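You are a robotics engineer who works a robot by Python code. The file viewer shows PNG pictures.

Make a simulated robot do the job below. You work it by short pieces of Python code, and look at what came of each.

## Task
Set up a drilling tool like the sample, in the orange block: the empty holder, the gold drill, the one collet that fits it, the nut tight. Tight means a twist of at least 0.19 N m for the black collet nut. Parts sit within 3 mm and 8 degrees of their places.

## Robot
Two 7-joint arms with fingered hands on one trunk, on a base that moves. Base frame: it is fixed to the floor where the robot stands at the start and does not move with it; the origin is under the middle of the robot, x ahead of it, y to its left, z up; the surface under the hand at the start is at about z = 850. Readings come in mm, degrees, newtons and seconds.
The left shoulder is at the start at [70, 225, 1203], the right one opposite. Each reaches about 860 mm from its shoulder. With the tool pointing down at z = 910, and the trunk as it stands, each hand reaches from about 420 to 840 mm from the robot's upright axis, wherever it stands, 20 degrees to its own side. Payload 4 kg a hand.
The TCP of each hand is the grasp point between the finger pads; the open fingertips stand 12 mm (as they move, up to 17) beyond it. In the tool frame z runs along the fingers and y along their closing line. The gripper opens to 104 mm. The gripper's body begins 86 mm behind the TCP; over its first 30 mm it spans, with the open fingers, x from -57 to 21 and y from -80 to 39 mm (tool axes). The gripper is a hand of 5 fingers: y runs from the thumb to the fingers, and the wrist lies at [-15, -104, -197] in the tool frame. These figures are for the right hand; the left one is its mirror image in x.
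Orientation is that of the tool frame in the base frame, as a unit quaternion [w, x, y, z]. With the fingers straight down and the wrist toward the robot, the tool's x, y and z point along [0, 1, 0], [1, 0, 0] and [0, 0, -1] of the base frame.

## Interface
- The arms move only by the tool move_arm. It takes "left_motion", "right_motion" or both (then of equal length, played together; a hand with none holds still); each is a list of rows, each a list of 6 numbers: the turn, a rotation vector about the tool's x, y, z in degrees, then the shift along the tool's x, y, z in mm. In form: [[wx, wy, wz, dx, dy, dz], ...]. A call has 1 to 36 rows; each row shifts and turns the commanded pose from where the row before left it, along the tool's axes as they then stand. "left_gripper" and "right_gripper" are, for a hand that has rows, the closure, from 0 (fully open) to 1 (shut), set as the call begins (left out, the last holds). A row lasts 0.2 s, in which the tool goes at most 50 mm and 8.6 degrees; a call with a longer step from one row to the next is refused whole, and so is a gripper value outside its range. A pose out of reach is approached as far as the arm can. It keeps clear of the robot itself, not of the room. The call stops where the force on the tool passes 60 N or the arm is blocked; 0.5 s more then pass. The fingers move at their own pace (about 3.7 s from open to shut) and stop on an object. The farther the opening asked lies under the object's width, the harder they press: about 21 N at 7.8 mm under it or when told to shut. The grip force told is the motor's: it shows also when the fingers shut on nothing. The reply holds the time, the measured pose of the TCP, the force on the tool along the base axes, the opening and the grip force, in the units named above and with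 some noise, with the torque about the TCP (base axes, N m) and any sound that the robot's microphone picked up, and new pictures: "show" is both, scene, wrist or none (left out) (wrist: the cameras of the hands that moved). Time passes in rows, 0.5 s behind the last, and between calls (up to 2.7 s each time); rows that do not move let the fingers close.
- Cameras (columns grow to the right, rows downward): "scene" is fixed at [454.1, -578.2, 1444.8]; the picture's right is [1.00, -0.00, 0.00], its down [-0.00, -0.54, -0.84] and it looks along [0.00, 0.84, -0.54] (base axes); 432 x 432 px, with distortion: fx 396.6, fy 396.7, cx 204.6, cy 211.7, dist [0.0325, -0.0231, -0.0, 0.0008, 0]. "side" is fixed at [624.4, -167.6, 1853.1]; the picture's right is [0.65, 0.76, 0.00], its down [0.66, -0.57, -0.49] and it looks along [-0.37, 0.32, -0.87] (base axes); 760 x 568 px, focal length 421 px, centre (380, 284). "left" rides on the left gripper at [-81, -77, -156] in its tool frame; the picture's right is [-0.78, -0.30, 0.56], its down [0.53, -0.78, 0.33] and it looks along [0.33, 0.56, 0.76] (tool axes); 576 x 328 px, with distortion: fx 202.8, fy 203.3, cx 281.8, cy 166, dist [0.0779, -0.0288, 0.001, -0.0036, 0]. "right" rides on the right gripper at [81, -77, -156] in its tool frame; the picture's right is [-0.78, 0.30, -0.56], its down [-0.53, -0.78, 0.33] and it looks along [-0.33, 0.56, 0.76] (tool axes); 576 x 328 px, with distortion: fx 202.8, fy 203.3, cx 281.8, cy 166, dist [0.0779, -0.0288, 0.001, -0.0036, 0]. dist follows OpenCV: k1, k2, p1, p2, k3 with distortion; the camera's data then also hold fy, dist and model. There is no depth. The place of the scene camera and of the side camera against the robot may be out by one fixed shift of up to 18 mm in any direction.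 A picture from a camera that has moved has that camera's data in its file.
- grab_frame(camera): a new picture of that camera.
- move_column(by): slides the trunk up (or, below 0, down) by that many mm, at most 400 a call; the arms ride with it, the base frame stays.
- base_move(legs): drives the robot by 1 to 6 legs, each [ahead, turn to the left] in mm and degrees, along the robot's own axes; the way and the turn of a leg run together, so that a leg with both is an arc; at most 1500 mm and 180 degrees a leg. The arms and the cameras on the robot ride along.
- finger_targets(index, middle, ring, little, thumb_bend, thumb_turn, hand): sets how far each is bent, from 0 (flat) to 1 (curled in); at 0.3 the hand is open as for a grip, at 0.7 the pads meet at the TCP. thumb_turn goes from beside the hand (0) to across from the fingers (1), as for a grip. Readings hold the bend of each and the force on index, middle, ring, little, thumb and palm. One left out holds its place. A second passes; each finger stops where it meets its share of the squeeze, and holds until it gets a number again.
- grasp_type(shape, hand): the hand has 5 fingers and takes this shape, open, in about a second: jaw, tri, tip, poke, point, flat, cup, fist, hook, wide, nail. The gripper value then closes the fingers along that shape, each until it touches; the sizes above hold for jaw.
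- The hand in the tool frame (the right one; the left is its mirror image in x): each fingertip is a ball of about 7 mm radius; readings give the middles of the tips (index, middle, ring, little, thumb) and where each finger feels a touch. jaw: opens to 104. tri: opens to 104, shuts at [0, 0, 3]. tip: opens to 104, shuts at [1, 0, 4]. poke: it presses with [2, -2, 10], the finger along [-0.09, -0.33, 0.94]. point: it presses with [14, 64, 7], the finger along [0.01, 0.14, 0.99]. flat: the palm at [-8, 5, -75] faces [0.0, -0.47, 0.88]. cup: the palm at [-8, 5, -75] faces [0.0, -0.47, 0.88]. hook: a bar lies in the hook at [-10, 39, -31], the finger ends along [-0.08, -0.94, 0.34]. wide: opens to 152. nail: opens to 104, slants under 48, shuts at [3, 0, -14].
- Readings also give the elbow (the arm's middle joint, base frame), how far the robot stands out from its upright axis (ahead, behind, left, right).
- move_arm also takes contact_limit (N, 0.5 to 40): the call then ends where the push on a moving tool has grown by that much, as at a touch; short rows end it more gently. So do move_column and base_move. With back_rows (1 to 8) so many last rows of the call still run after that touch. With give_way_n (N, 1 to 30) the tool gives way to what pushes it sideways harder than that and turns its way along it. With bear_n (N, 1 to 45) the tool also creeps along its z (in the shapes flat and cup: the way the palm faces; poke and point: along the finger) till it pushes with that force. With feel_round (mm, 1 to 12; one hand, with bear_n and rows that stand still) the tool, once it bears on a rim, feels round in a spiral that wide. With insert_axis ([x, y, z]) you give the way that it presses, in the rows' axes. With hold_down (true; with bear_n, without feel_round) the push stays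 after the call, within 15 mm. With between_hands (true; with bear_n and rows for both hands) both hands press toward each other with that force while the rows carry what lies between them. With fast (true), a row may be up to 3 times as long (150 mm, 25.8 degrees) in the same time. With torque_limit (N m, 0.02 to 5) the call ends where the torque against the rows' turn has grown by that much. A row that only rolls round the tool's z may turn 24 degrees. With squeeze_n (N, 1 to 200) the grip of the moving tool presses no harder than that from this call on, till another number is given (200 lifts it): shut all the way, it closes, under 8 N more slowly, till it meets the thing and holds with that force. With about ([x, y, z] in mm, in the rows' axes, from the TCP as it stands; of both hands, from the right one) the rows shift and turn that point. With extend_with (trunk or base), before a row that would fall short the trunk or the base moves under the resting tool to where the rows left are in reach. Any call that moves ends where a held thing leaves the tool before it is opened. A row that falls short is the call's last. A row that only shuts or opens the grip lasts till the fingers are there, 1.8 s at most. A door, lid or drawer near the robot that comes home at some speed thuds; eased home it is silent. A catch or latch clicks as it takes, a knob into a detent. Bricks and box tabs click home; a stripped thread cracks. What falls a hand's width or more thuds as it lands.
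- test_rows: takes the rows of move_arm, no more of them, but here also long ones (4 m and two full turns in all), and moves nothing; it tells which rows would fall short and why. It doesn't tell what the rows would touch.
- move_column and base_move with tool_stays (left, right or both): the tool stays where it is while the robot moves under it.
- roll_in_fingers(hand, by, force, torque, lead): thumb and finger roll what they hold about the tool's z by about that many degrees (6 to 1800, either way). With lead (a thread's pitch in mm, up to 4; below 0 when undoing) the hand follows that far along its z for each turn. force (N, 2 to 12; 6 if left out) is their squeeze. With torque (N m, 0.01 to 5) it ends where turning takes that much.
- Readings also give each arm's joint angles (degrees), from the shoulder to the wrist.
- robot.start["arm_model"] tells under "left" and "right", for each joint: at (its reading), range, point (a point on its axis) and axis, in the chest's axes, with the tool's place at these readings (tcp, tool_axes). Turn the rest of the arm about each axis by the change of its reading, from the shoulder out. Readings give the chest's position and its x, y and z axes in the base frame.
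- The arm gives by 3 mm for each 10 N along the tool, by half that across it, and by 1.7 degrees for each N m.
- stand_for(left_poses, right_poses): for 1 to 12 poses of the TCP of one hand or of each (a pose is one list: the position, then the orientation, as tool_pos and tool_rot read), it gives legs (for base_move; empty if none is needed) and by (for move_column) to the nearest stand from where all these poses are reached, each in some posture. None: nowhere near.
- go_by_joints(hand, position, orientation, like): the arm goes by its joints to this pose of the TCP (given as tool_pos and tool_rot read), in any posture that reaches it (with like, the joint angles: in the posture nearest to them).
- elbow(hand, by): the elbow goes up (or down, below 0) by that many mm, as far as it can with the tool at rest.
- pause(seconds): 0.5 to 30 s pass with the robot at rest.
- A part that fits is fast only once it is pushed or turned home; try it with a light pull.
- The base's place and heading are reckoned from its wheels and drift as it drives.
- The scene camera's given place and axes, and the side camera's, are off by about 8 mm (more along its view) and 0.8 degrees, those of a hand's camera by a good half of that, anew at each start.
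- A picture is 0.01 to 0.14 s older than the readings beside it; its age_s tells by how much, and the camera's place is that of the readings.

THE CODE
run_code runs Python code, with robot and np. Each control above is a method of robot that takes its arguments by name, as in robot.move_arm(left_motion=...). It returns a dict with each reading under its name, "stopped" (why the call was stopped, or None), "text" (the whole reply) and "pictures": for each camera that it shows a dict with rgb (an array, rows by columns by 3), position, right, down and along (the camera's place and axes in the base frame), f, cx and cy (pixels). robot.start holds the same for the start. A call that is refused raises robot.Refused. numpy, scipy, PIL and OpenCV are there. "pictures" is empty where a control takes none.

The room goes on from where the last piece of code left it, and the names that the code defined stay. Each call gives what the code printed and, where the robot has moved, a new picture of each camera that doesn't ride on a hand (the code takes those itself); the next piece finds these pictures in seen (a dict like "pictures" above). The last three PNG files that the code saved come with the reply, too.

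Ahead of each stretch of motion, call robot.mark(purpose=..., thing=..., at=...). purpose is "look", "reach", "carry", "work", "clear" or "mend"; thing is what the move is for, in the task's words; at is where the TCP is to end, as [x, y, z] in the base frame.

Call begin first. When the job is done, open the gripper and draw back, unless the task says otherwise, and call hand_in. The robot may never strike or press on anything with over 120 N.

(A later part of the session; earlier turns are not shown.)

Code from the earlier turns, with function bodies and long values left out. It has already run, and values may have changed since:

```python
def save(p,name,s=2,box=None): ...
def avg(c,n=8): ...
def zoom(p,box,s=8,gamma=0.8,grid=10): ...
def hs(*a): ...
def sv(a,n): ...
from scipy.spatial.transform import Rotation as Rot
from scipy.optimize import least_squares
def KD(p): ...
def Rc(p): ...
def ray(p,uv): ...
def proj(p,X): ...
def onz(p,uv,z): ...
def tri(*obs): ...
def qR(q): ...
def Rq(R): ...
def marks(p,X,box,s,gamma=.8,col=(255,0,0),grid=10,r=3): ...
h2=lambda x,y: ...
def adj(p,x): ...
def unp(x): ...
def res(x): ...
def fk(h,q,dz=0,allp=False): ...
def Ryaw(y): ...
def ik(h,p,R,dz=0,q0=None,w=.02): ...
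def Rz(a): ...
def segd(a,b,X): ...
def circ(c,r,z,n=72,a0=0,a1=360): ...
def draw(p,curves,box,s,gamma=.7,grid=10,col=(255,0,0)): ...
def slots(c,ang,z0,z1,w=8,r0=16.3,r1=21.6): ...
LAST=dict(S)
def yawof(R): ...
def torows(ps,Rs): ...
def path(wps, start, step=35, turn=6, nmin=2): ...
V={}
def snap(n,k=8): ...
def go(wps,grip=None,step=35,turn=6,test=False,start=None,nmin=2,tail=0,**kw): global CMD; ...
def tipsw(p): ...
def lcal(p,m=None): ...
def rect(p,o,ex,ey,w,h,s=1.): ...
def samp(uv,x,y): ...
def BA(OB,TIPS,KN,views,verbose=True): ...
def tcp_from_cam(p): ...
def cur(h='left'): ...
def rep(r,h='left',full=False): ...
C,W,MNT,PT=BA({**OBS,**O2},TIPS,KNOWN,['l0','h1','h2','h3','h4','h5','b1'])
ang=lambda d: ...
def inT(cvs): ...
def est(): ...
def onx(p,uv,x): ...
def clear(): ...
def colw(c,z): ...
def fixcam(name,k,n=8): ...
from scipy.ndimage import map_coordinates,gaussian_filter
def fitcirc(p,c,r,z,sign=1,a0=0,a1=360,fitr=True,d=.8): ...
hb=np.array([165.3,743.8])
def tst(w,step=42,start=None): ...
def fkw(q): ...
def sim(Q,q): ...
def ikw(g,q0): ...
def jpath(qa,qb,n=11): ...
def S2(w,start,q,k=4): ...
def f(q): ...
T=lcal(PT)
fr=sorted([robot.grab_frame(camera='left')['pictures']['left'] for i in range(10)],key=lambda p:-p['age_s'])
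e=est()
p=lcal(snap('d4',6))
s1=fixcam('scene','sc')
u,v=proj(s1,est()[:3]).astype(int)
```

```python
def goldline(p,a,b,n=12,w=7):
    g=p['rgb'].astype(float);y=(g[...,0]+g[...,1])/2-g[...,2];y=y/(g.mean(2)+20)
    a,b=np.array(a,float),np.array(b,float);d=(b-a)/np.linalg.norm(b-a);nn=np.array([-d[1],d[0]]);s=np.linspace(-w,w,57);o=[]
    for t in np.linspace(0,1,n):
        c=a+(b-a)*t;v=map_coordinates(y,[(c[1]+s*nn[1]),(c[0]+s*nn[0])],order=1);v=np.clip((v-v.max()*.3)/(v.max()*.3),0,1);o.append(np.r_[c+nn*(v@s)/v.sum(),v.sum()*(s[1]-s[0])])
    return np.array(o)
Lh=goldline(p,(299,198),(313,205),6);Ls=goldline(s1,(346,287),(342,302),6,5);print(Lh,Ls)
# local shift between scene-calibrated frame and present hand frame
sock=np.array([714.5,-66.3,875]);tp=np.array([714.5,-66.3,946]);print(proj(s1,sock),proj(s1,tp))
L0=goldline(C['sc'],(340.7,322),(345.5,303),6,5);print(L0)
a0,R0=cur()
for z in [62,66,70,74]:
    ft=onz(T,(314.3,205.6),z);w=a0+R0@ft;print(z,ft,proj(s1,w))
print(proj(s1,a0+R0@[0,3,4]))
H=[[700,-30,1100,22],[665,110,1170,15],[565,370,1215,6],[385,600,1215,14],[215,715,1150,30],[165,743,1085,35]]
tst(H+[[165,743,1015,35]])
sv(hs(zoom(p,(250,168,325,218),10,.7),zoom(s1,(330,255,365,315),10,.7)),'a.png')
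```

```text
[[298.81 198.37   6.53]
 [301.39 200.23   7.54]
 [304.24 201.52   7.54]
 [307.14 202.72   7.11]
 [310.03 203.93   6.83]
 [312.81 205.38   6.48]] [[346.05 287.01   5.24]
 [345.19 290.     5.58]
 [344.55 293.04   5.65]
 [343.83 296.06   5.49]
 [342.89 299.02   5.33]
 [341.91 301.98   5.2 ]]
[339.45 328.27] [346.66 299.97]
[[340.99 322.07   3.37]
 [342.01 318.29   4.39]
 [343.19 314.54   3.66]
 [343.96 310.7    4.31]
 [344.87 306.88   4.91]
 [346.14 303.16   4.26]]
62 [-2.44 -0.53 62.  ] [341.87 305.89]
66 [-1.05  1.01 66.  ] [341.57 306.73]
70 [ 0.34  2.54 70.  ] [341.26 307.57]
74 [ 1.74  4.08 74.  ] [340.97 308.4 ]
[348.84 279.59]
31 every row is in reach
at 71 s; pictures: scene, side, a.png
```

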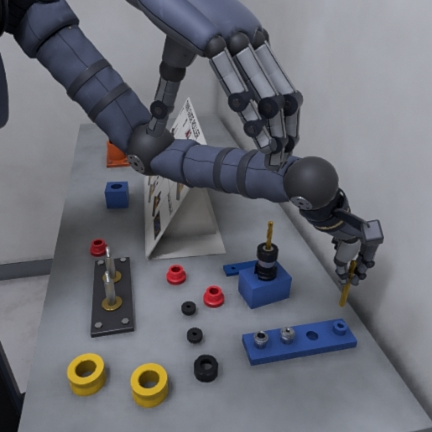

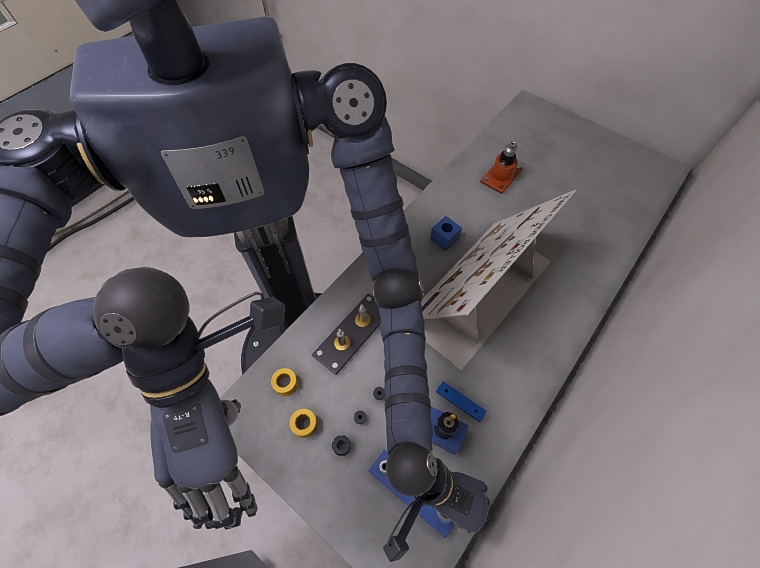

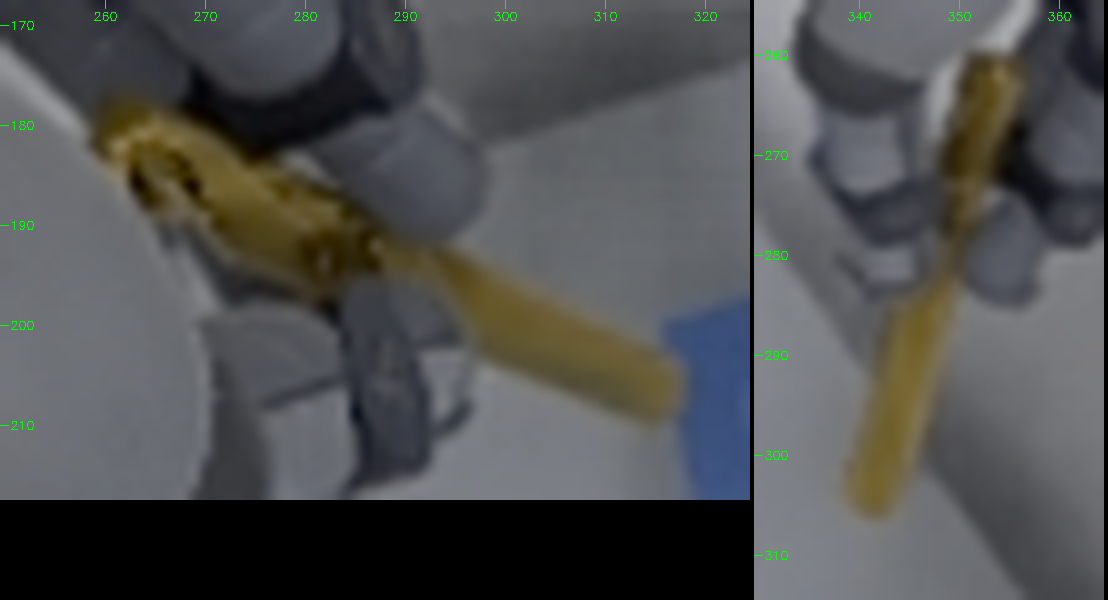

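```python
r=go(H,start=est(),step=40)
if r:
    p=lcal(snap('e1',8));T['rgb']=p['rgb'];s1=fixcam('scene','sc',16);s2=fixcam('side','sd',16)
    sv(hs(draw(p,[circ(hb,5,984)],(255,165,355,240),8,.7),zoom(s1,(98,85,133,145),10,.7),zoom(s2,(498,105,538,165),10,.7)),'a.png')
```

```text
t 77.9 stopped: None | pos [166.0, 745.9, 1087.7] yaw 34.7 z [-0.4 -0.2] F [0.8, -0.5, -0.1] T [0.0, 0.02, -0.01]
  w 0.0 gf 6.1 ff [6.5, 5.9, 0.0, 0.0, 4.7, 0.0] bend [0.69, 0.71, 1.0, 1.0, 0.7, 1.0] 
  tips [[-10.1, 5.2, 4.9], [10.5, 3.2, 2.5], [25.3, -4.2, -65.4], [37.1, -5.3, -70.4], [0.3, -6.2, 1.7]] 
  q [-43.9, 24.5, 116.9, 70.6, 56.8, -83.0, -43.8] elbow [38.4, 400.3, 1198.7] chest [-0.5, 0.3, 1403.2]
   left_touch [[-4.7, 4.8, 3.6], [3.3, 4.8, 2.0], None, None, [0.2, 0.1, 1.8]]
   left joints allow a turn about the tool's z of [50.0, -180.0]
  camTCP [ 165.42  744.05 1086.97] yaw 34.60 tilt [-0.32 -0.16]
at 78 s; pictures: scene, side, a.png
```

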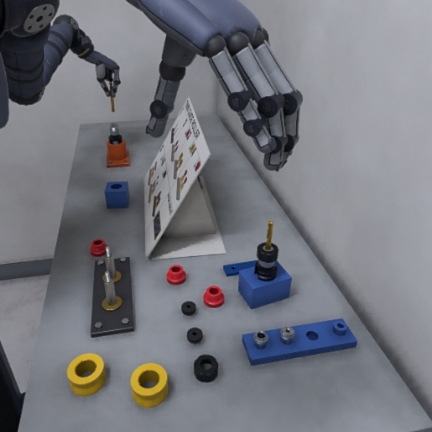

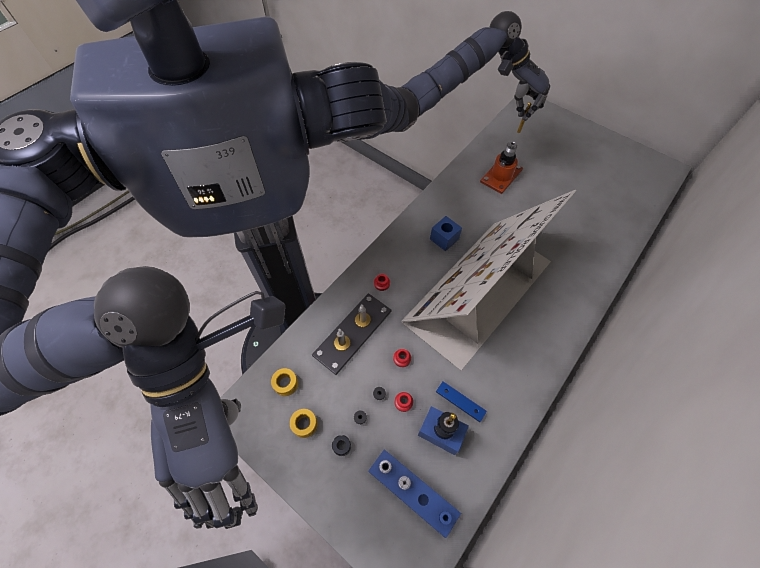

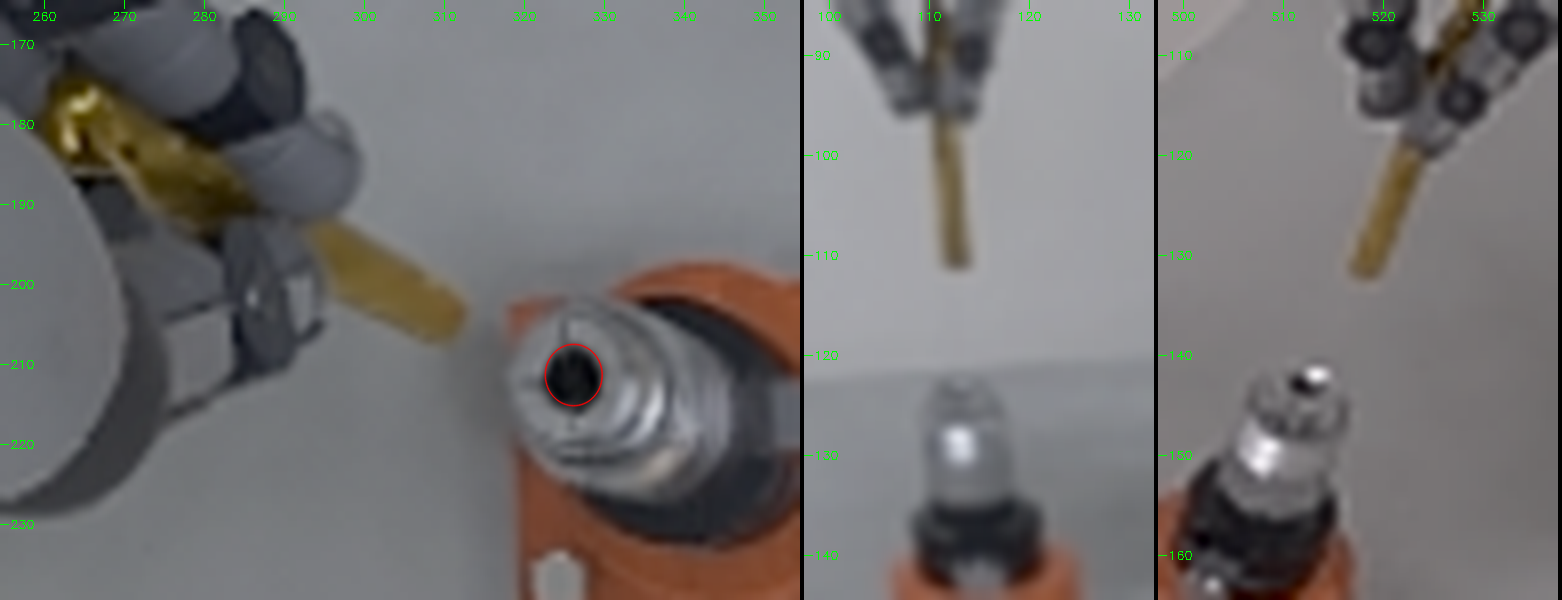

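```python
def drillfit(p,s1,s2,ftpx,toppx,l1,l2,lh):
    a0,R0=tcp_from_cam(V[p] if isinstance(p,str) else p);pc=lcal(V[p])
    Lh=goldline(pc,*lh,5)[:,:2];L1=goldline(s1,*l1,6,4)[:,:2];L2=goldline(s2,*l2,6,4)[:,:2]
    def ld(c,A,B,pts,off=0):
        a,b=proj(c,A)+off,proj(c,B)+off;d=(b-a)/np.linalg.norm(b-a);return (pts-a)@[-d[1],d[0]]
    def f(x):
        A,B=x[:3],x[3:6]
        return np.r_[(proj(pc,A)-ftpx)/.5,(proj(pc,B)-toppx)/.8,ld(pc,A,B,Lh)/.4,ld(s1,A,B,L1,np.array([x[6],0]))/.15,ld(s2,A,B,L2,np.array([x[7],0]))/.15,(np.linalg.norm(A-B)-93)/1.5,((R0.T@(A-a0))[2]-65)/1.5,
          ((R0.T@(A+(B-A)*61/93-a0))[:2]-[0,5.5])/1.,x[6:8]/1.5]
    o=least_squares(f,np.r_[a0+R0@[0,4,65],a0+R0@[0,4,-28],0,0]);A,B=o.x[:3],o.x[3:6]
    print('cost',o.cost,'foot',A,'top',B,'tool',R0.T@(A-a0),R0.T@(B-a0),'lean',np.degrees((B-A)[:2]/93),o.x[6:]);return A,B,a0,R0,o.x[6:]
A,B,a0,R0,off=drillfit('e1',s1,s2,(309.1,203.4),(264.5,180),((111.6,99),(112.6,109.5)),((522,122),(518.6,130)),((298,197.3),(307,202.3)))
bore=onz(p,(326.1,211.5),984);print('bore',bore,proj(s1,bore)+[off[0],0],proj(s2,bore)+[off[1],0],onz(lcal(V['b7']),(306.3,203.6),984))
print(fitcirc(p,bore,4.6,984),fitcirc(lcal(V['b7']),bore,4.6,984))
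```

```text
cost 1.583853592310518 foot [ 167.82  749.89 1022.65] top [ 171.89  745.99 1115.7 ] tool [ 3.39  5.69 64.29] [ -2.06   6.24 -28.77] lean [ 2.51 -2.41] [-1.07 -1.22]
bore [165.03 743.78 984.  ] [113.07 123.1 ] [511.78 143.73] [164.64 743.58 984.  ]
(array([164.33, 743.6 ,   4.93]), np.float64(0.9864393623001275)) (array([164.71, 743.46,   4.78]), np.float64(0.9955789731665735))
at 78 s; pictures: none, as the robot has not moved
```

```python
def rigid(A,B,a0,R0,target,n=4):
    d=(B-A)/np.linalg.norm(B-A);rv=np.cross(d,[0,0,1.]);w=np.minimum(np.arange(n)+1,n-np.arange(n));u=np.r_[0,np.cumsum(w)]/w.sum();ps=[];Rs=[]
    for t in u:
        s=min(1,t*1.25);M=Rot.from_rotvec(rv*s).as_matrix();ps.append(A+(target-A)*[s,s,t]+M@(a0-A));Rs.append(M@R0)
    return torows(ps,Rs)
rows=rigid(A,B,a0,R0,np.array([164.8,743.7,990]))
print(robot.test_rows(left_motion=rows)['text'][:40])
r=rep(robot.move_arm(left_motion=rows,squeeze_n=3))
p=lcal(snap('e2',8));s1=fixcam('scene','sc',16);s2=fixcam('side','sd',16)
sv(hs(draw(p,[circ([164.7,743.6],5,984)],(255,165,340,230),9,.7),zoom(s1,(98,90,133,145),10,.7),zoom(s2,(498,110,538,165),10,.7)),'a.png')
```

```text
every row is in reach
left fingertips at
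t 79.1 stopped: None | pos [160.9, 742.9, 1053.6] yaw 34.6 z [ 2.1 -2.5] F [0.3, -1.0, -0.6] T [0.01, -0.01, -0.01]
  w 0.0 gf 3.5 ff [8.4, 9.1, 0.1, 0.0, 1.7, 0.0] bend [0.68, 0.71, 0.99, 1.0, 0.71, 1.0] 
  tips [[-9.6, 5.6, 4.9], [8.5, 2.8, 3.2], [25.3, -5.7, -61.6], [37.2, -6.9, -66.9], [0.3, -6.2, 1.7]] 
  q [-42.6, 24.3, 116.9, 64.9, 58.8, -81.1, -47.9] elbow [42.2, 395.7, 1193.2] chest [-0.4, 0.1, 1403.2]
   left_touch [[-6.4, 5.5, 3.6], [4.2, 6.6, 2.4], None, None, [0.8, 0.0, 2.5]]
   left joints allow a turn about the tool's z of [40.0, -170.0]
  camTCP [ 161.23  740.71 1055.23] yaw 34.55 tilt [ 2.15 -2.39]
at 79 s; pictures: scene, side, a.png
```

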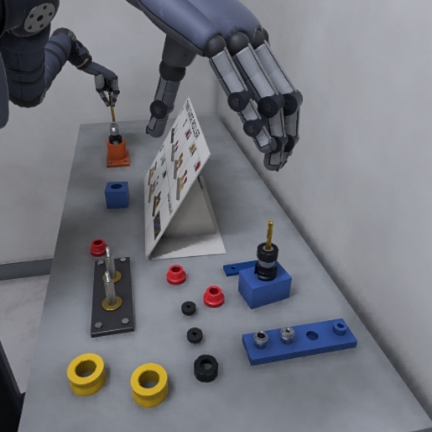

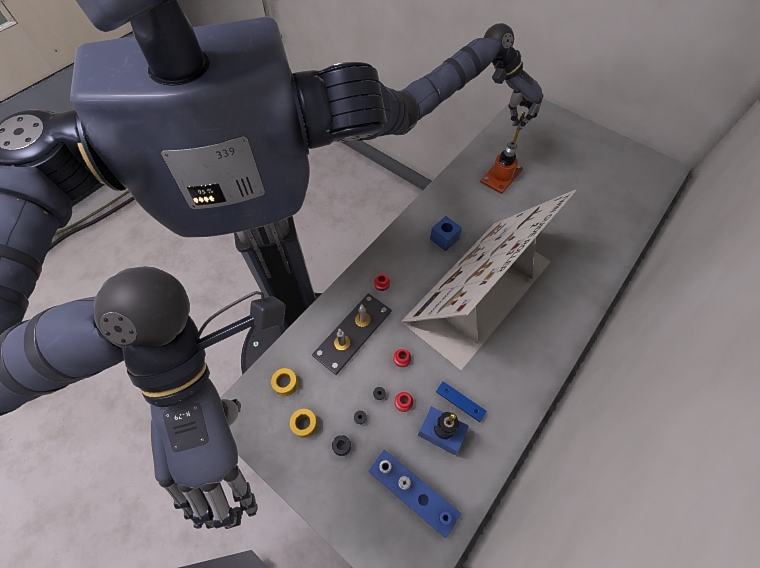

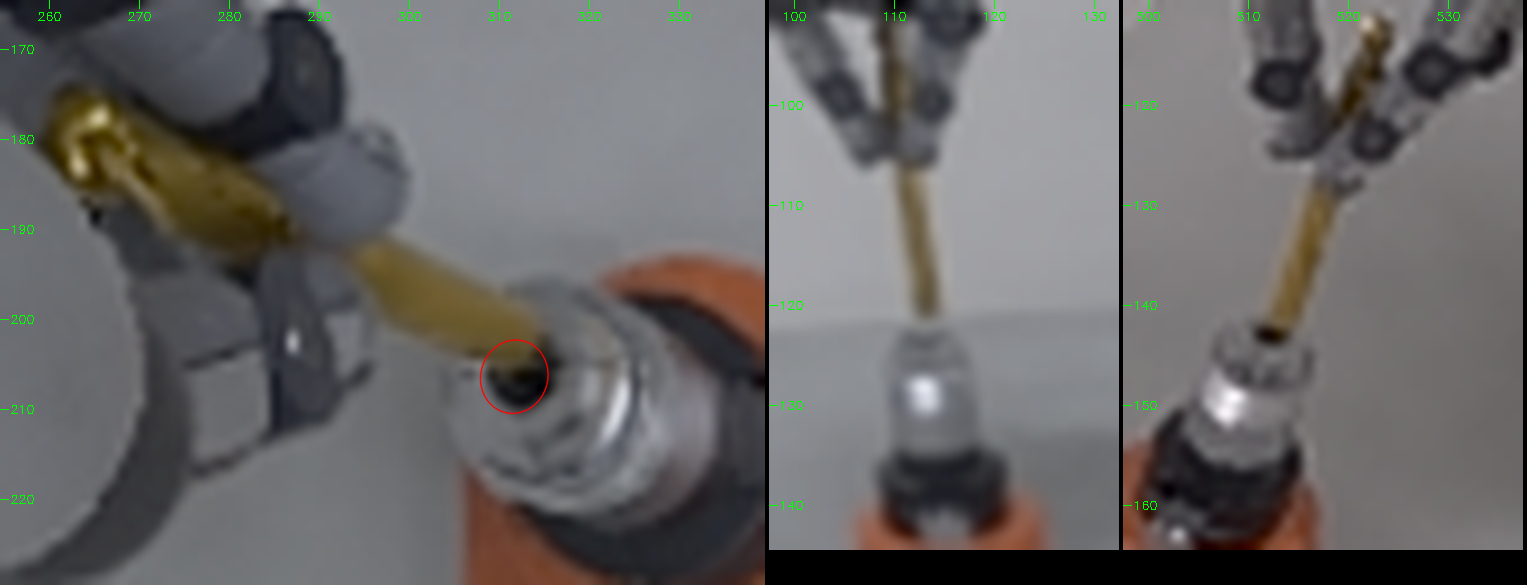

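```python
A,B,a0,R0,off=drillfit('e2',s1,s2,(310.8,201.6),(264.3,180.2),((111.7,108),(113.2,119.5)),((516.8,131.5),(513.8,140)),((298,196.3),(306,199.7)))
bore=onz(p,(311.8,206.1),984);print('bore',bore,proj(s1,bore)+[off[0],0],proj(s2,bore)+[off[1],0],proj(s1,A)+[off[0],0],proj(s2,A)+[off[1],0])
sv(hs(draw(p,[],(292,188,330,222),16,.8),draw(p,[circ(bore,5,984),circ(bore,13,980.5),circ(A,5,A[2])],(292,188,330,222),16,.8)),'a.png')
```

```text
cost 2.3397449655223137 foot [168.86 742.33 990.84] top [ 166.07  744.09 1083.99] tool [ 0.6   6.72 64.51] [ -1.55   6.11 -28.68] lean [-1.72  1.09] [-1.33 -1.3 ]
bore [164.95 743.3  984.  ] [112.76 123.15] [511.56 143.79] [113.62 121.3 ] [513.05 142.84]
at 79 s; pictures: a.png
```

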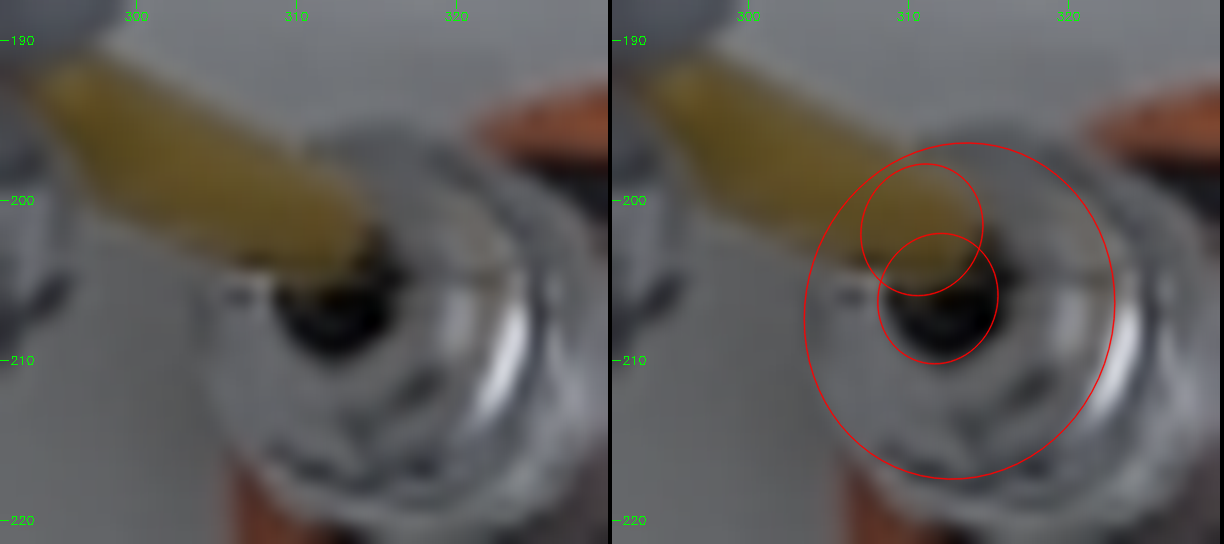

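```python
rows=rigid(A,A+(B-A)*[.6,.6,1],a0,R0,A+[-3.1,0.3,-2.5],n=2)
def endpose(rows,a,R):
    for w in rows: a=a+R@np.array(w[3:]);R=R@Rot.from_rotvec(np.radians(w[:3])).as_matrix()
    return a,R
a1,R1=endpose(rows,a0,R0)
def wrow(d,R): return [0,0,0]+list(map(float,R.T@np.array(d,float)))
rows+=[wrow([0,0,-1.7],R1)]*4+[wrow([0,0,-2.5],R1)]*3
r=rep(robot.move_arm(left_motion=rows,contact_limit=2))
p=lcal(snap('e3',8));s1=fixcam('scene','sc',12);s2=fixcam('side','sd',12)
sv(hs(draw(p,[],(255,165,340,230),9,.7),zoom(s1,(98,90,133,145),10,.7),zoom(s2,(498,110,538,165),10,.7)),'a.png')
```

```text
t 81.3 stopped: None | pos [160.2, 742.3, 1035.3] yaw 34.6 z [ 1.3 -1.7] F [0.2, -0.5, -0.8] T [0.0, 0.02, 0.03]
  w 0.0 gf 3.2 ff [8.2, 8.7, 0.0, 0.1, 1.8, 0.1] bend [0.68, 0.71, 0.99, 1.0, 0.71, 1.0] 
  tips [[-9.6, 5.6, 4.9], [8.5, 2.8, 3.2], [25.3, -5.7, -61.6], [37.2, -6.9, -66.9], [0.3, -6.2, 1.7]] 
  q [-40.7, 23.9, 116.7, 64.0, 56.8, -79.4, -50.1] elbow [47.9, 394.9, 1186.9] chest [-0.5, 0.1, 1403.5]
   left_touch [[-6.0, 5.8, 4.3], [3.8, 6.2, 3.1], None, None, [-0.3, -0.1, 2.0]]
   left joints allow a turn about the tool's z of [40.0, -170.0]
  camTCP [ 158.2   741.95 1037.02] yaw 34.71 tilt [ 1.32 -1.6 ]
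at 81 s; pictures: scene, side, a.png
```

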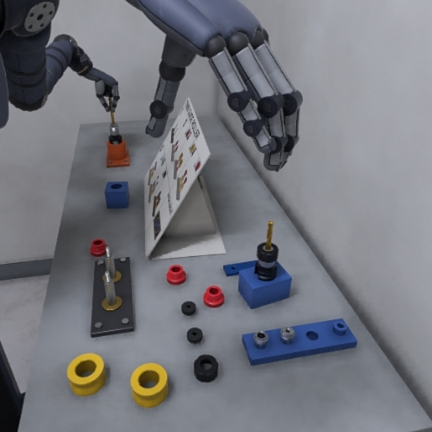

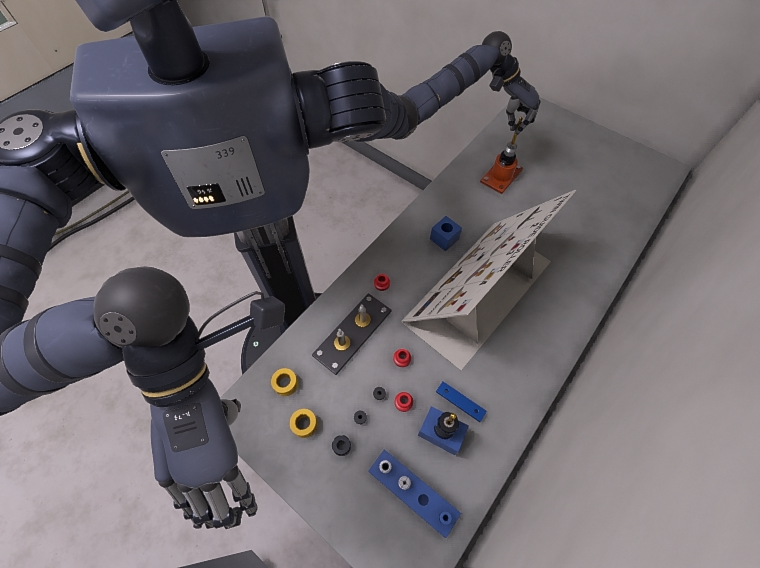

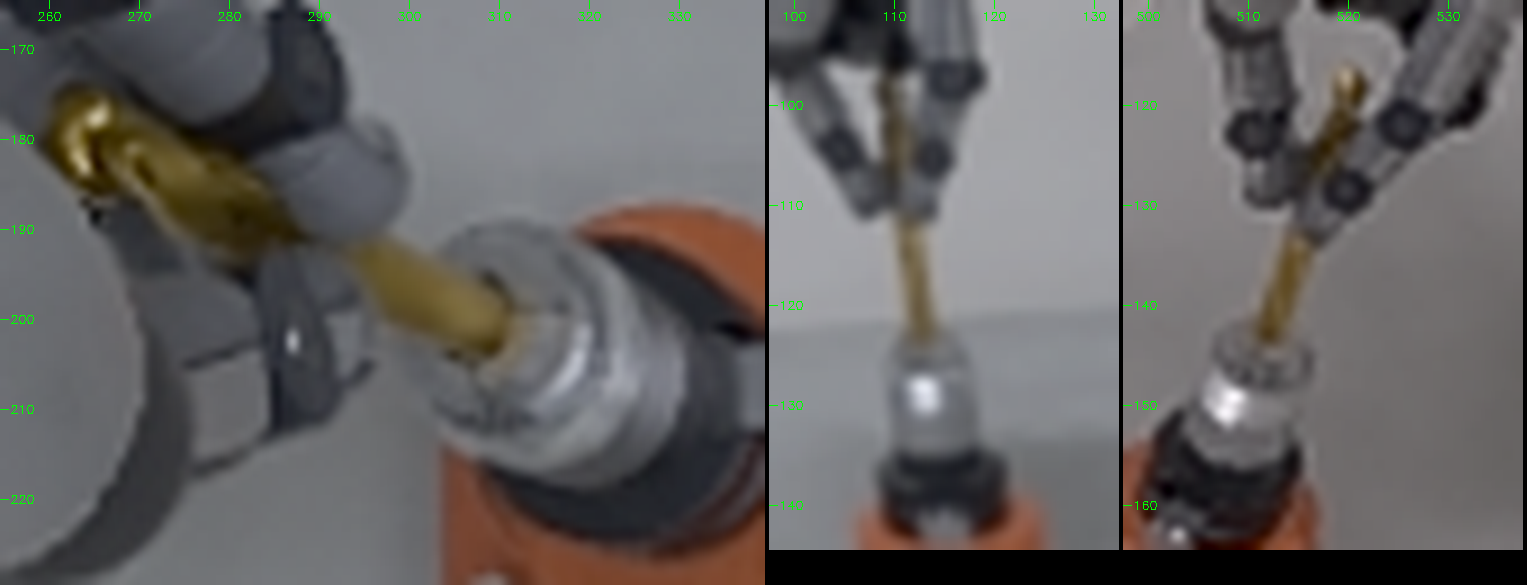

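```python
a0,R0=cur()
rows=[wrow([.2,-.15,-3.5],R0)]*4+[wrow([0,0,-2.2],R0)]*8
r=rep(robot.move_arm(left_motion=rows,contact_limit=2.5))
p=lcal(snap('e4',8));s1=fixcam('scene','sc',12);s2=fixcam('side','sd',12)
sv(hs(draw(p,[],(255,165,340,230),9,.7),zoom(s1,(98,90,133,145),10,.7),zoom(s2,(498,110,538,165),10,.7)),'a.png')
```

```text
t 84.2 stopped: stopped in row 12 (left hand): the force on the tool changed by as much as was asked; the commanded pose now lies on the row's line, as far along as the tool got | pos [161.2, 740.4, 1010.4] yaw 34.6 z [ 1.3 -1.7] F [0.3, 0.0, -0.1] T [0.0, 0.01, -0.01]
  w 0.0 gf 3.6 ff [8.1, 9.1, 0.0, 0.0, 2.0, 0.1] bend [0.68, 0.71, 0.99, 1.0, 0.71, 1.0] 
  tips [[-9.6, 5.6, 4.9], [8.5, 2.8, 3.2], [25.3, -5.7, -61.6], [37.2, -6.9, -66.9], [0.3, -6.2, 1.7]] 
  q [-39.2, 23.6, 115.4, 61.3, 56.6, -76.5, -52.5] elbow [51.9, 390.6, 1180.5] chest [-0.6, -0.1, 1403.5]
   left_touch [[-6.3, 5.6, 3.4], [3.8, 4.8, 3.0], None, None, [-0.3, 0.4, 1.9]]
   left joints allow a turn about the tool's z of [40.0, -160.0]
   stopped in row 12 (left hand) the force on the tool changed by as much as was asked; the commanded pose now lies on the row's line, as far along as the tool got
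  camTCP [ 160.02  740.9  1011.12] yaw 34.56 tilt [ 1.29 -1.49]
at 84 s; pictures: scene, side, a.png
```

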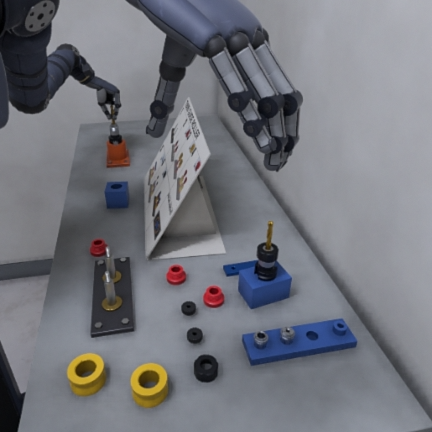

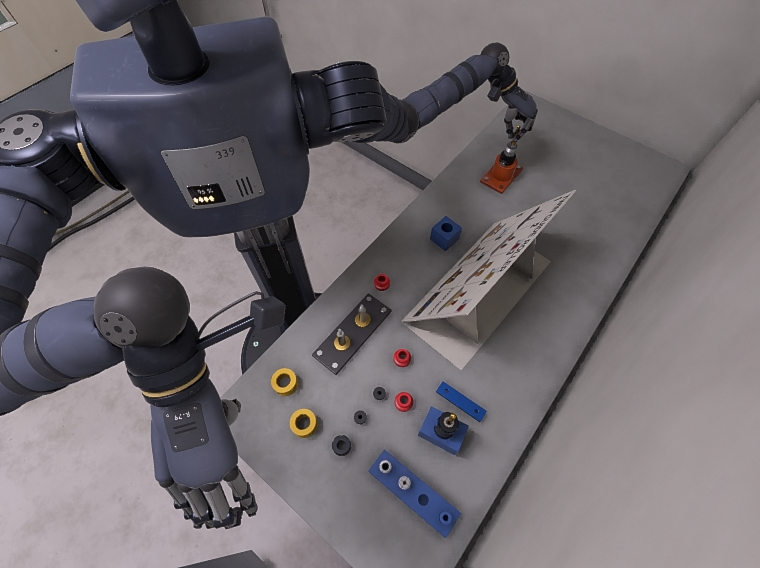

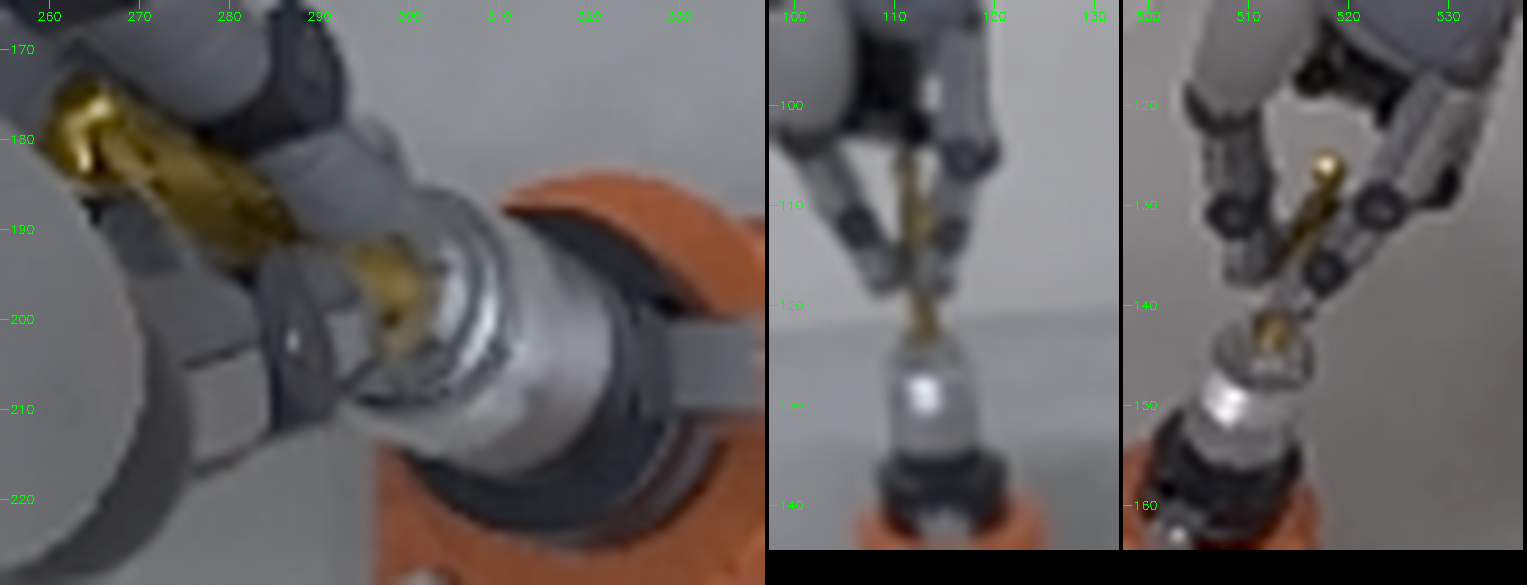

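```python
robot.mark(purpose='clear',thing='the gold drill',at=[163,742,1085])
r=rep(robot.move_arm(left_motion=[[0]*6],left_gripper=0.6))
p=lcal(snap('e5',8));s1=fixcam('scene','sc',12);s2=fixcam('side','sd',12);hb=np.array([164.8,743.5])
sv(hs(draw(p,[circ(hb,5,1039),circ(hb,5,984),circ(hb,16,973.5)],(250,155,340,230),8,.7),zoom(s1,(98,90,133,145),10,.7),zoom(s2,(498,110,538,165),10,.7)),'a.png')
```

```text
t 85.5 stopped: None | pos [160.8, 740.0, 1010.4] yaw 34.6 z [ 1.3 -1.7] F [0.3, -0.5, -0.3] T [-0.01, -0.02, -0.02]
  w 42.1 gf 0.0 ff [0.0, 0.1, 0.0, 0.0, 0.1, 0.0] bend [0.54, 0.54, 0.95, 0.97, 0.54, 1.0] 
  tips [[-9.0, 28.6, 3.5], [9.3, 28.4, 4.3], [25.3, -6.9, -55.0], [35.9, -7.8, -61.8], [-0.4, -29.1, 2.6]] 
  q [-39.2, 23.5, 115.4, 61.4, 56.7, -76.5, -52.5] elbow [51.9, 390.6, 1180.5] chest [-0.6, -0.2, 1403.5]
   left_mean force [-0.41, 0.05, 0.37]
   right_mean force [-0.24, -0.16, -0.16]
   left joints allow a turn about the tool's z of [40.0, -160.0]
  camTCP [ 159.66  740.57 1011.21] yaw 34.55 tilt [ 1.3 -1.5]
at 86 s; pictures: scene, side, a.png
```

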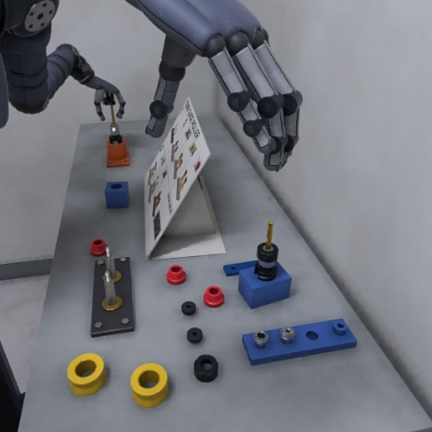

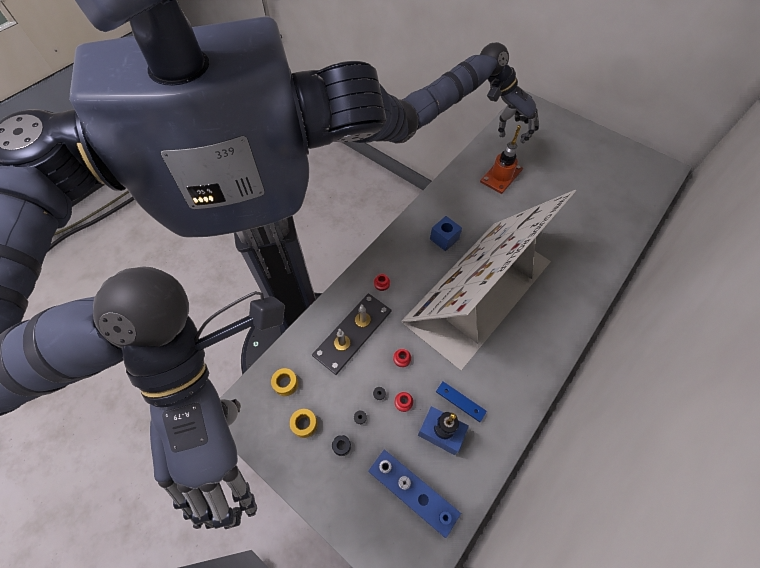

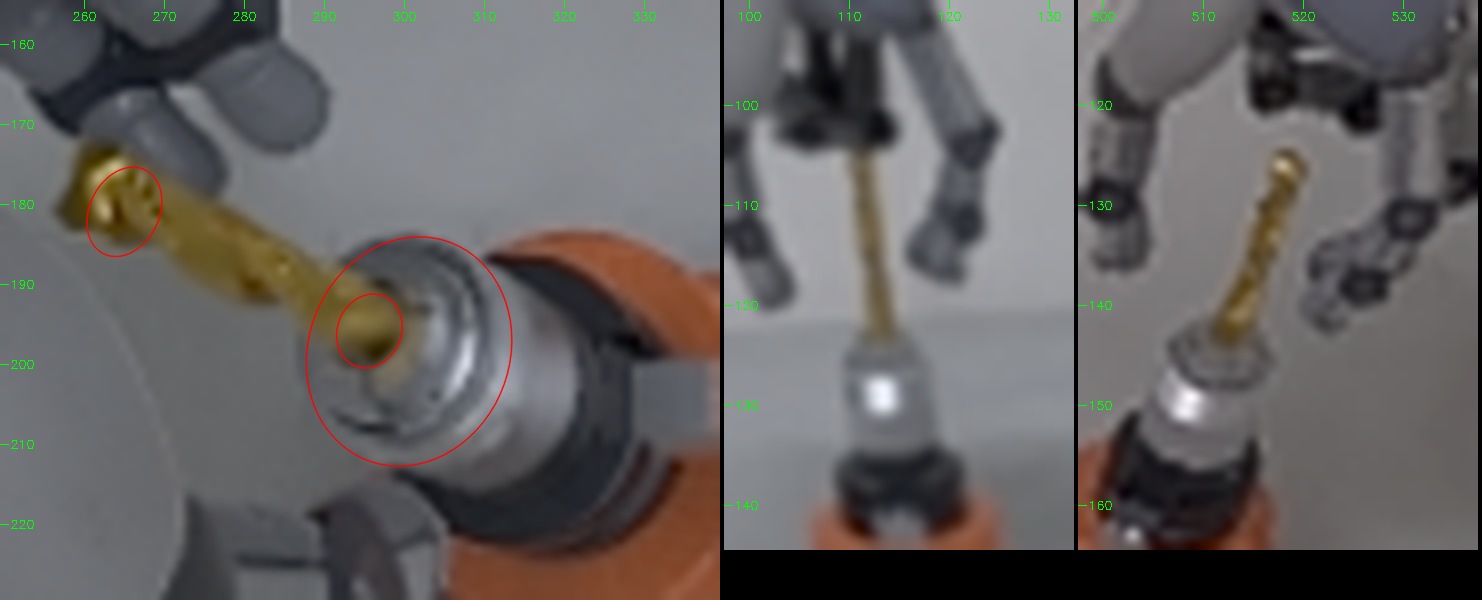

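```python
print('yellow',onz(C['sd'],(302.5,422.5),875),'nut',W['nut'])
def path2(wps,step=42,turn=6,nmin=2,k=4):
    e=est();_,Q=path(wps,e,step,turn,nmin)
    Rm=Rot.from_matrix([cur()[1],qR(LAST['left_tool_rot'])]).mean().as_matrix()
    rv=Rot.from_matrix(Rm@Ryaw(e[3]).T).as_rotvec();k=min(k,len(Q)-1)
    Rs=[Rot.from_rotvec(rv*max(0,1-i/k)).as_matrix()@Ryaw(y) for i,y in enumerate(Q[:,3])]
    return torows(Q[:,:3],Rs),Q
def go2(wps,grip=None,step=42,turn=6,test=False,**kw):
    rows,Q=path2(wps,step,turn);t=robot.test_rows(left_motion=rows)['text']
    if test or not t.startswith('every row'): print(len(rows),'rows:',t);return
    return rep(robot.move_arm(left_motion=rows,**({} if grip is None else {'left_gripper':grip}),**kw))
N=[[162,741,1070,34],[215,710,1130,30],[380,600,1172,20],[545,370,1172,12],[565,130,1150,12],[495,-70,1020,18],[467,-137,920,20]]
rows,Q=path2(N);o=sim(Q,LAST['left_joint angles']);print(np.round(o[::3]).astype(int),o[:,-2].min())
go2(N,test=True)
```

```text
yellow [ 375.97 -172.15  875.  ] nut [ 466.75 -136.29  868.18]
[[ 160  740 1011   35  -39   22  115   64   55  -76  -52   49  385 1176  356    0]
 [ 172  735 1094   33  -43   24  117   74   57  -85  -44   38  398 1196  382    0]
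 [ 267  679 1151   27  -40   26  111   91   57  -93  -30   61  402 1188  340    0]
 [ 371  608 1172   20  -34   30   99  104   54  -96  -18  100  407 1178  286    0]
 [ 460  519 1172   16  -28   34   82  113   49  -96   -4  140  405 1169  240    0]
 [ 532  414 1172   12  -20   39   62  120   43  -96   12  188  405 1170  206    0]
 [ 555  299 1170   12  -11   42   40  129   34 -101   30  233  394 1169  187    0]
 [ 564  172 1157   12    7   40    9  131   20 -109   46  299  345 1158  152    0]
 [ 553   61 1125   13   18   29  -15  127    4 -114   55  326  267 1133  131    0]
 [ 509  -38 1051   17   17   16  -33  117  -13 -112   67  298  200 1104  149    0]
 [ 477 -114  962   19   16    6  -42   99  -22 -103   80  266  149 1091  177    0]] 130.8510589717378
32 rows: every row is in reach
left fingertips at the last pose, as now bent (base frame): [[500.0, -134.0, 918.0], [494.0, -117.0, 918.0], [455.0, -114.0, 977.0], [451.0, -104.0, 984.0], [443.0, -146.0, 919.0]]
at 86 s; pictures: scene, side
```

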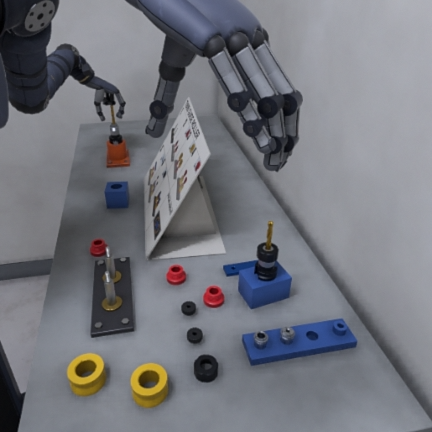

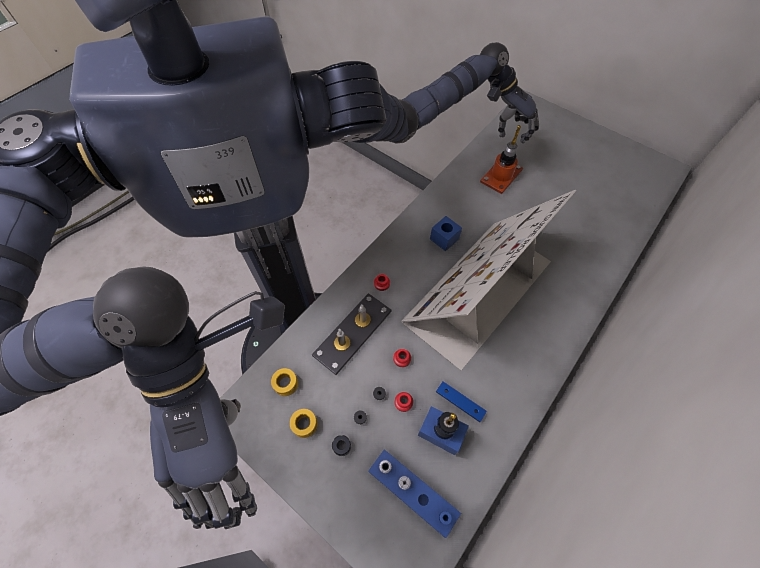

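```python
robot.mark(purpose='reach',thing='the black collet nut',at=[466,-138,866])
r=go2(N,grip=0.5)
clear();p=lcal(snap('n1',8));nt=np.array([466,-138.5])
sv(hs(draw(p,[],(255,165,365,265),6,.55),draw(p,[circ(nt,10,870),circ(nt,20,868),circ(nt,20,851)],(255,165,365,265),6,.55)),'a.png')
```

```text
t 92.3 stopped: None | pos [470.3, -134.5, 921.9] yaw 20.0 z [-0.  -0.3] F [-0.3, 0.0, 0.1] T [0.02, 0.0, 0.03]
  w 50.6 gf 0.1 ff [0.0, 0.0, 0.0, 0.0, 0.0, 0.1] bend [0.5, 0.5, 0.95, 0.96, 0.51, 1.0] 
  tips [[-8.9, 33.3, 4.3], [9.5, 33.2, 3.8], [25.3, -6.9, -55.0], [35.9, -7.8, -61.8], [0.1, -33.9, 2.1]] 
  q [17.0, 4.9, -45.8, 90.3, -21.6, -97.9, 86.3] elbow [268.0, 139.0, 1094.0] chest [-0.6, -1.2, 1403.9]
   left joints allow a turn about the tool's z of [270.0, -30.0]
  camTCP [ 470.5  -134.54  922.67] yaw 19.96 tilt [-0.12 -0.18]
card dist upper 178 fore 178 elbow 178
at 92 s; pictures: scene, side, a.png
```

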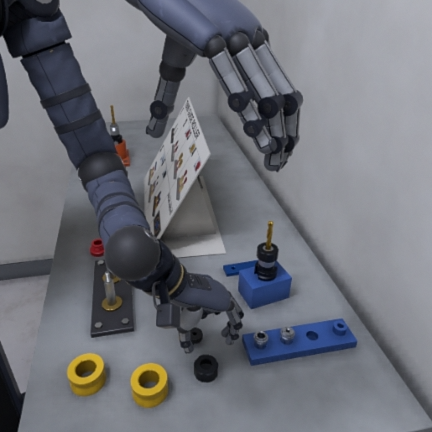

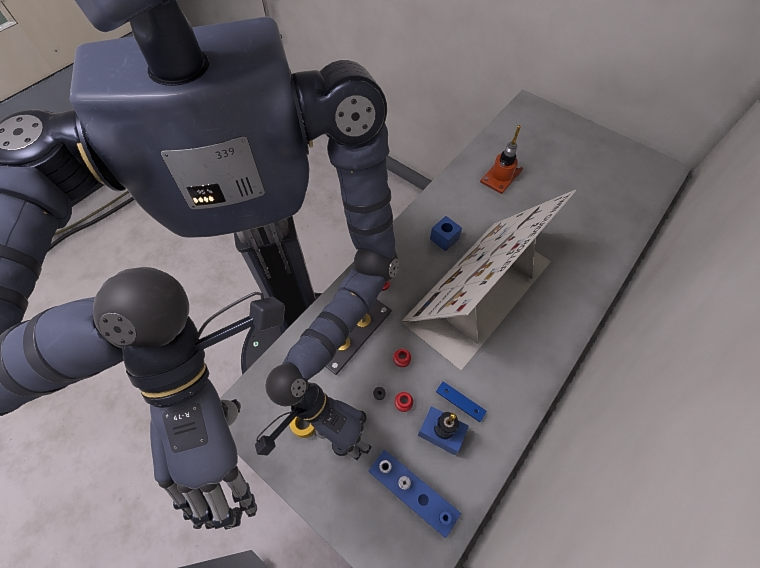

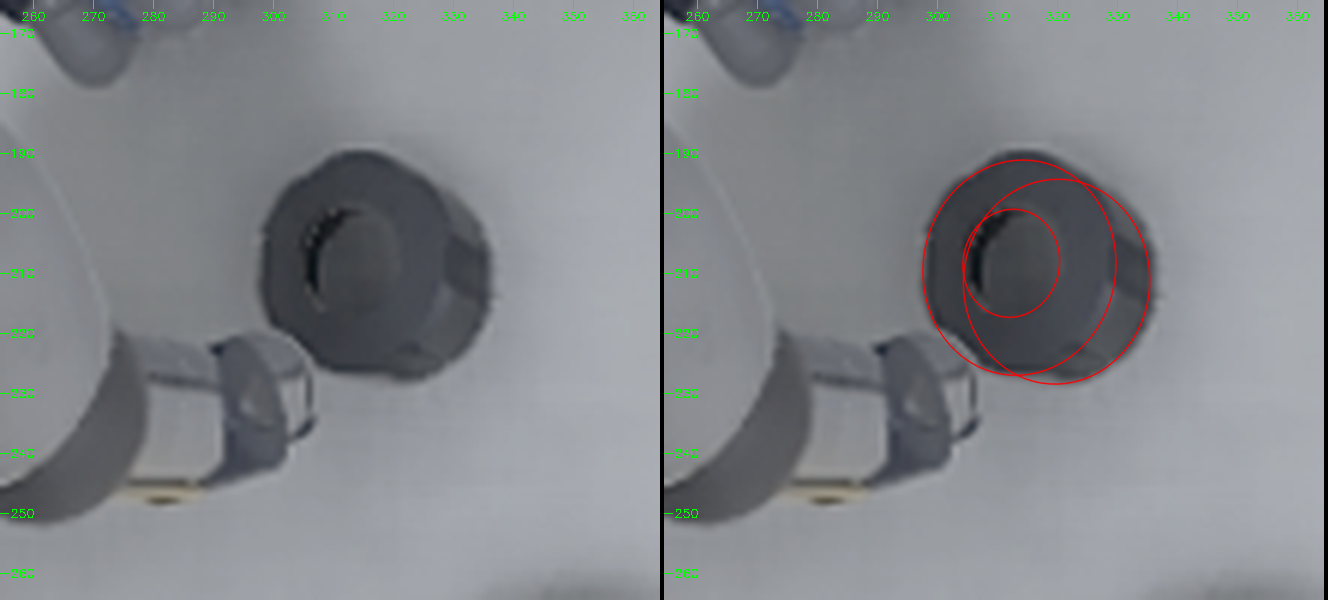

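```python
r=go2([[466,-139,892,20],[465.7,-139.4,866,20]],step=16)
p=lcal(snap('n2',6));nt=np.array([466.9,-138.9]);e=est();print(e)
a=draw(p,[circ(nt,10,870),circ(nt,20,868),circ(nt,20,851)],(240,145,330,250),6,.55)
if np.hypot(e[0]-465.9,e[1]+139.3)<1.8 and abs(e[2]-866)<1.8:
    r=rep(robot.move_arm(left_motion=[[0]*6],left_gripper=1.0,squeeze_n=14))
    p=lcal(snap('n3',4));a=hs(a,draw(p,[circ(nt,10,870),circ(nt,20,868),circ(nt,20,851)],(240,145,330,250),6,.55))
sv(a,'a.png')
```

```text
t 94.0 stopped: None | pos [465.3, -140.4, 865.8] yaw 20.4 z [-0.1 -0.2] F [0.0, -0.7, -0.1] T [0.0, 0.01, 0.02]
  w 50.6 gf 0.0 ff [0.0, 0.0, 0.0, 0.1, 0.0, 0.1] bend [0.5, 0.5, 0.95, 0.96, 0.51, 1.0] 
  tips [[-8.9, 33.3, 4.3], [9.5, 33.2, 3.8], [25.3, -6.9, -55.0], [35.9, -7.8, -61.8], [0.1, -33.9, 2.1]] 
  q [15.9, 2.6, -46.4, 79.4, -23.5, -89.3, 91.4] elbow [254.6, 130.9, 1090.1] chest [-0.4, -0.9, 1403.9]
   left joints allow a turn about the tool's z of [110.0, -20.0]
  camTCP [ 465.13 -140.86  865.21] yaw 20.49 tilt [-0.16 -0.2 ]
[ 465.21 -140.63  865.5    20.42]
t 95.5 stopped: None | pos [465.5, -140.1, 865.8] yaw 20.4 z [-0.1 -0.2] F [-0.1, -0.2, 0.3] T [0.01, 0.02, 0.03]
  w 36.6 gf 10.5 ff [3.7, 5.3, 0.0, 0.0, 8.8, 0.0] bend [0.58, 0.56, 0.98, 0.99, 0.56, 1.0] 
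  tips [[-9.4, 23.0, 2.6], [9.1, 24.8, 3.9], [23.3, -7.4, -59.9], [36.6, -7.6, -66.0], [-0.2, -25.4, 2.3]] 
  q [15.9, 2.6, -46.4, 79.4, -23.6, -89.3, 91.4] elbow [254.6, 130.9, 1090.1] chest [-0.3, -0.9, 1403.9]
   left_mean force [0.12, 0.15, -0.19]
   left_touch [[-6.1, 19.5, 3.1], [8.3, 20.6, 3.9], None, None, [-0.3, -19.4, 3.0]]
   right_mean force [-0.11, 0.18, 0.1]
   left joints allow a turn about the tool's z of [110.0, -20.0]
  camTCP [ 465.26 -140.53  865.24] yaw 20.50 tilt [-0.14 -0.19]
at 95 s; pictures: scene, side, a.png
```

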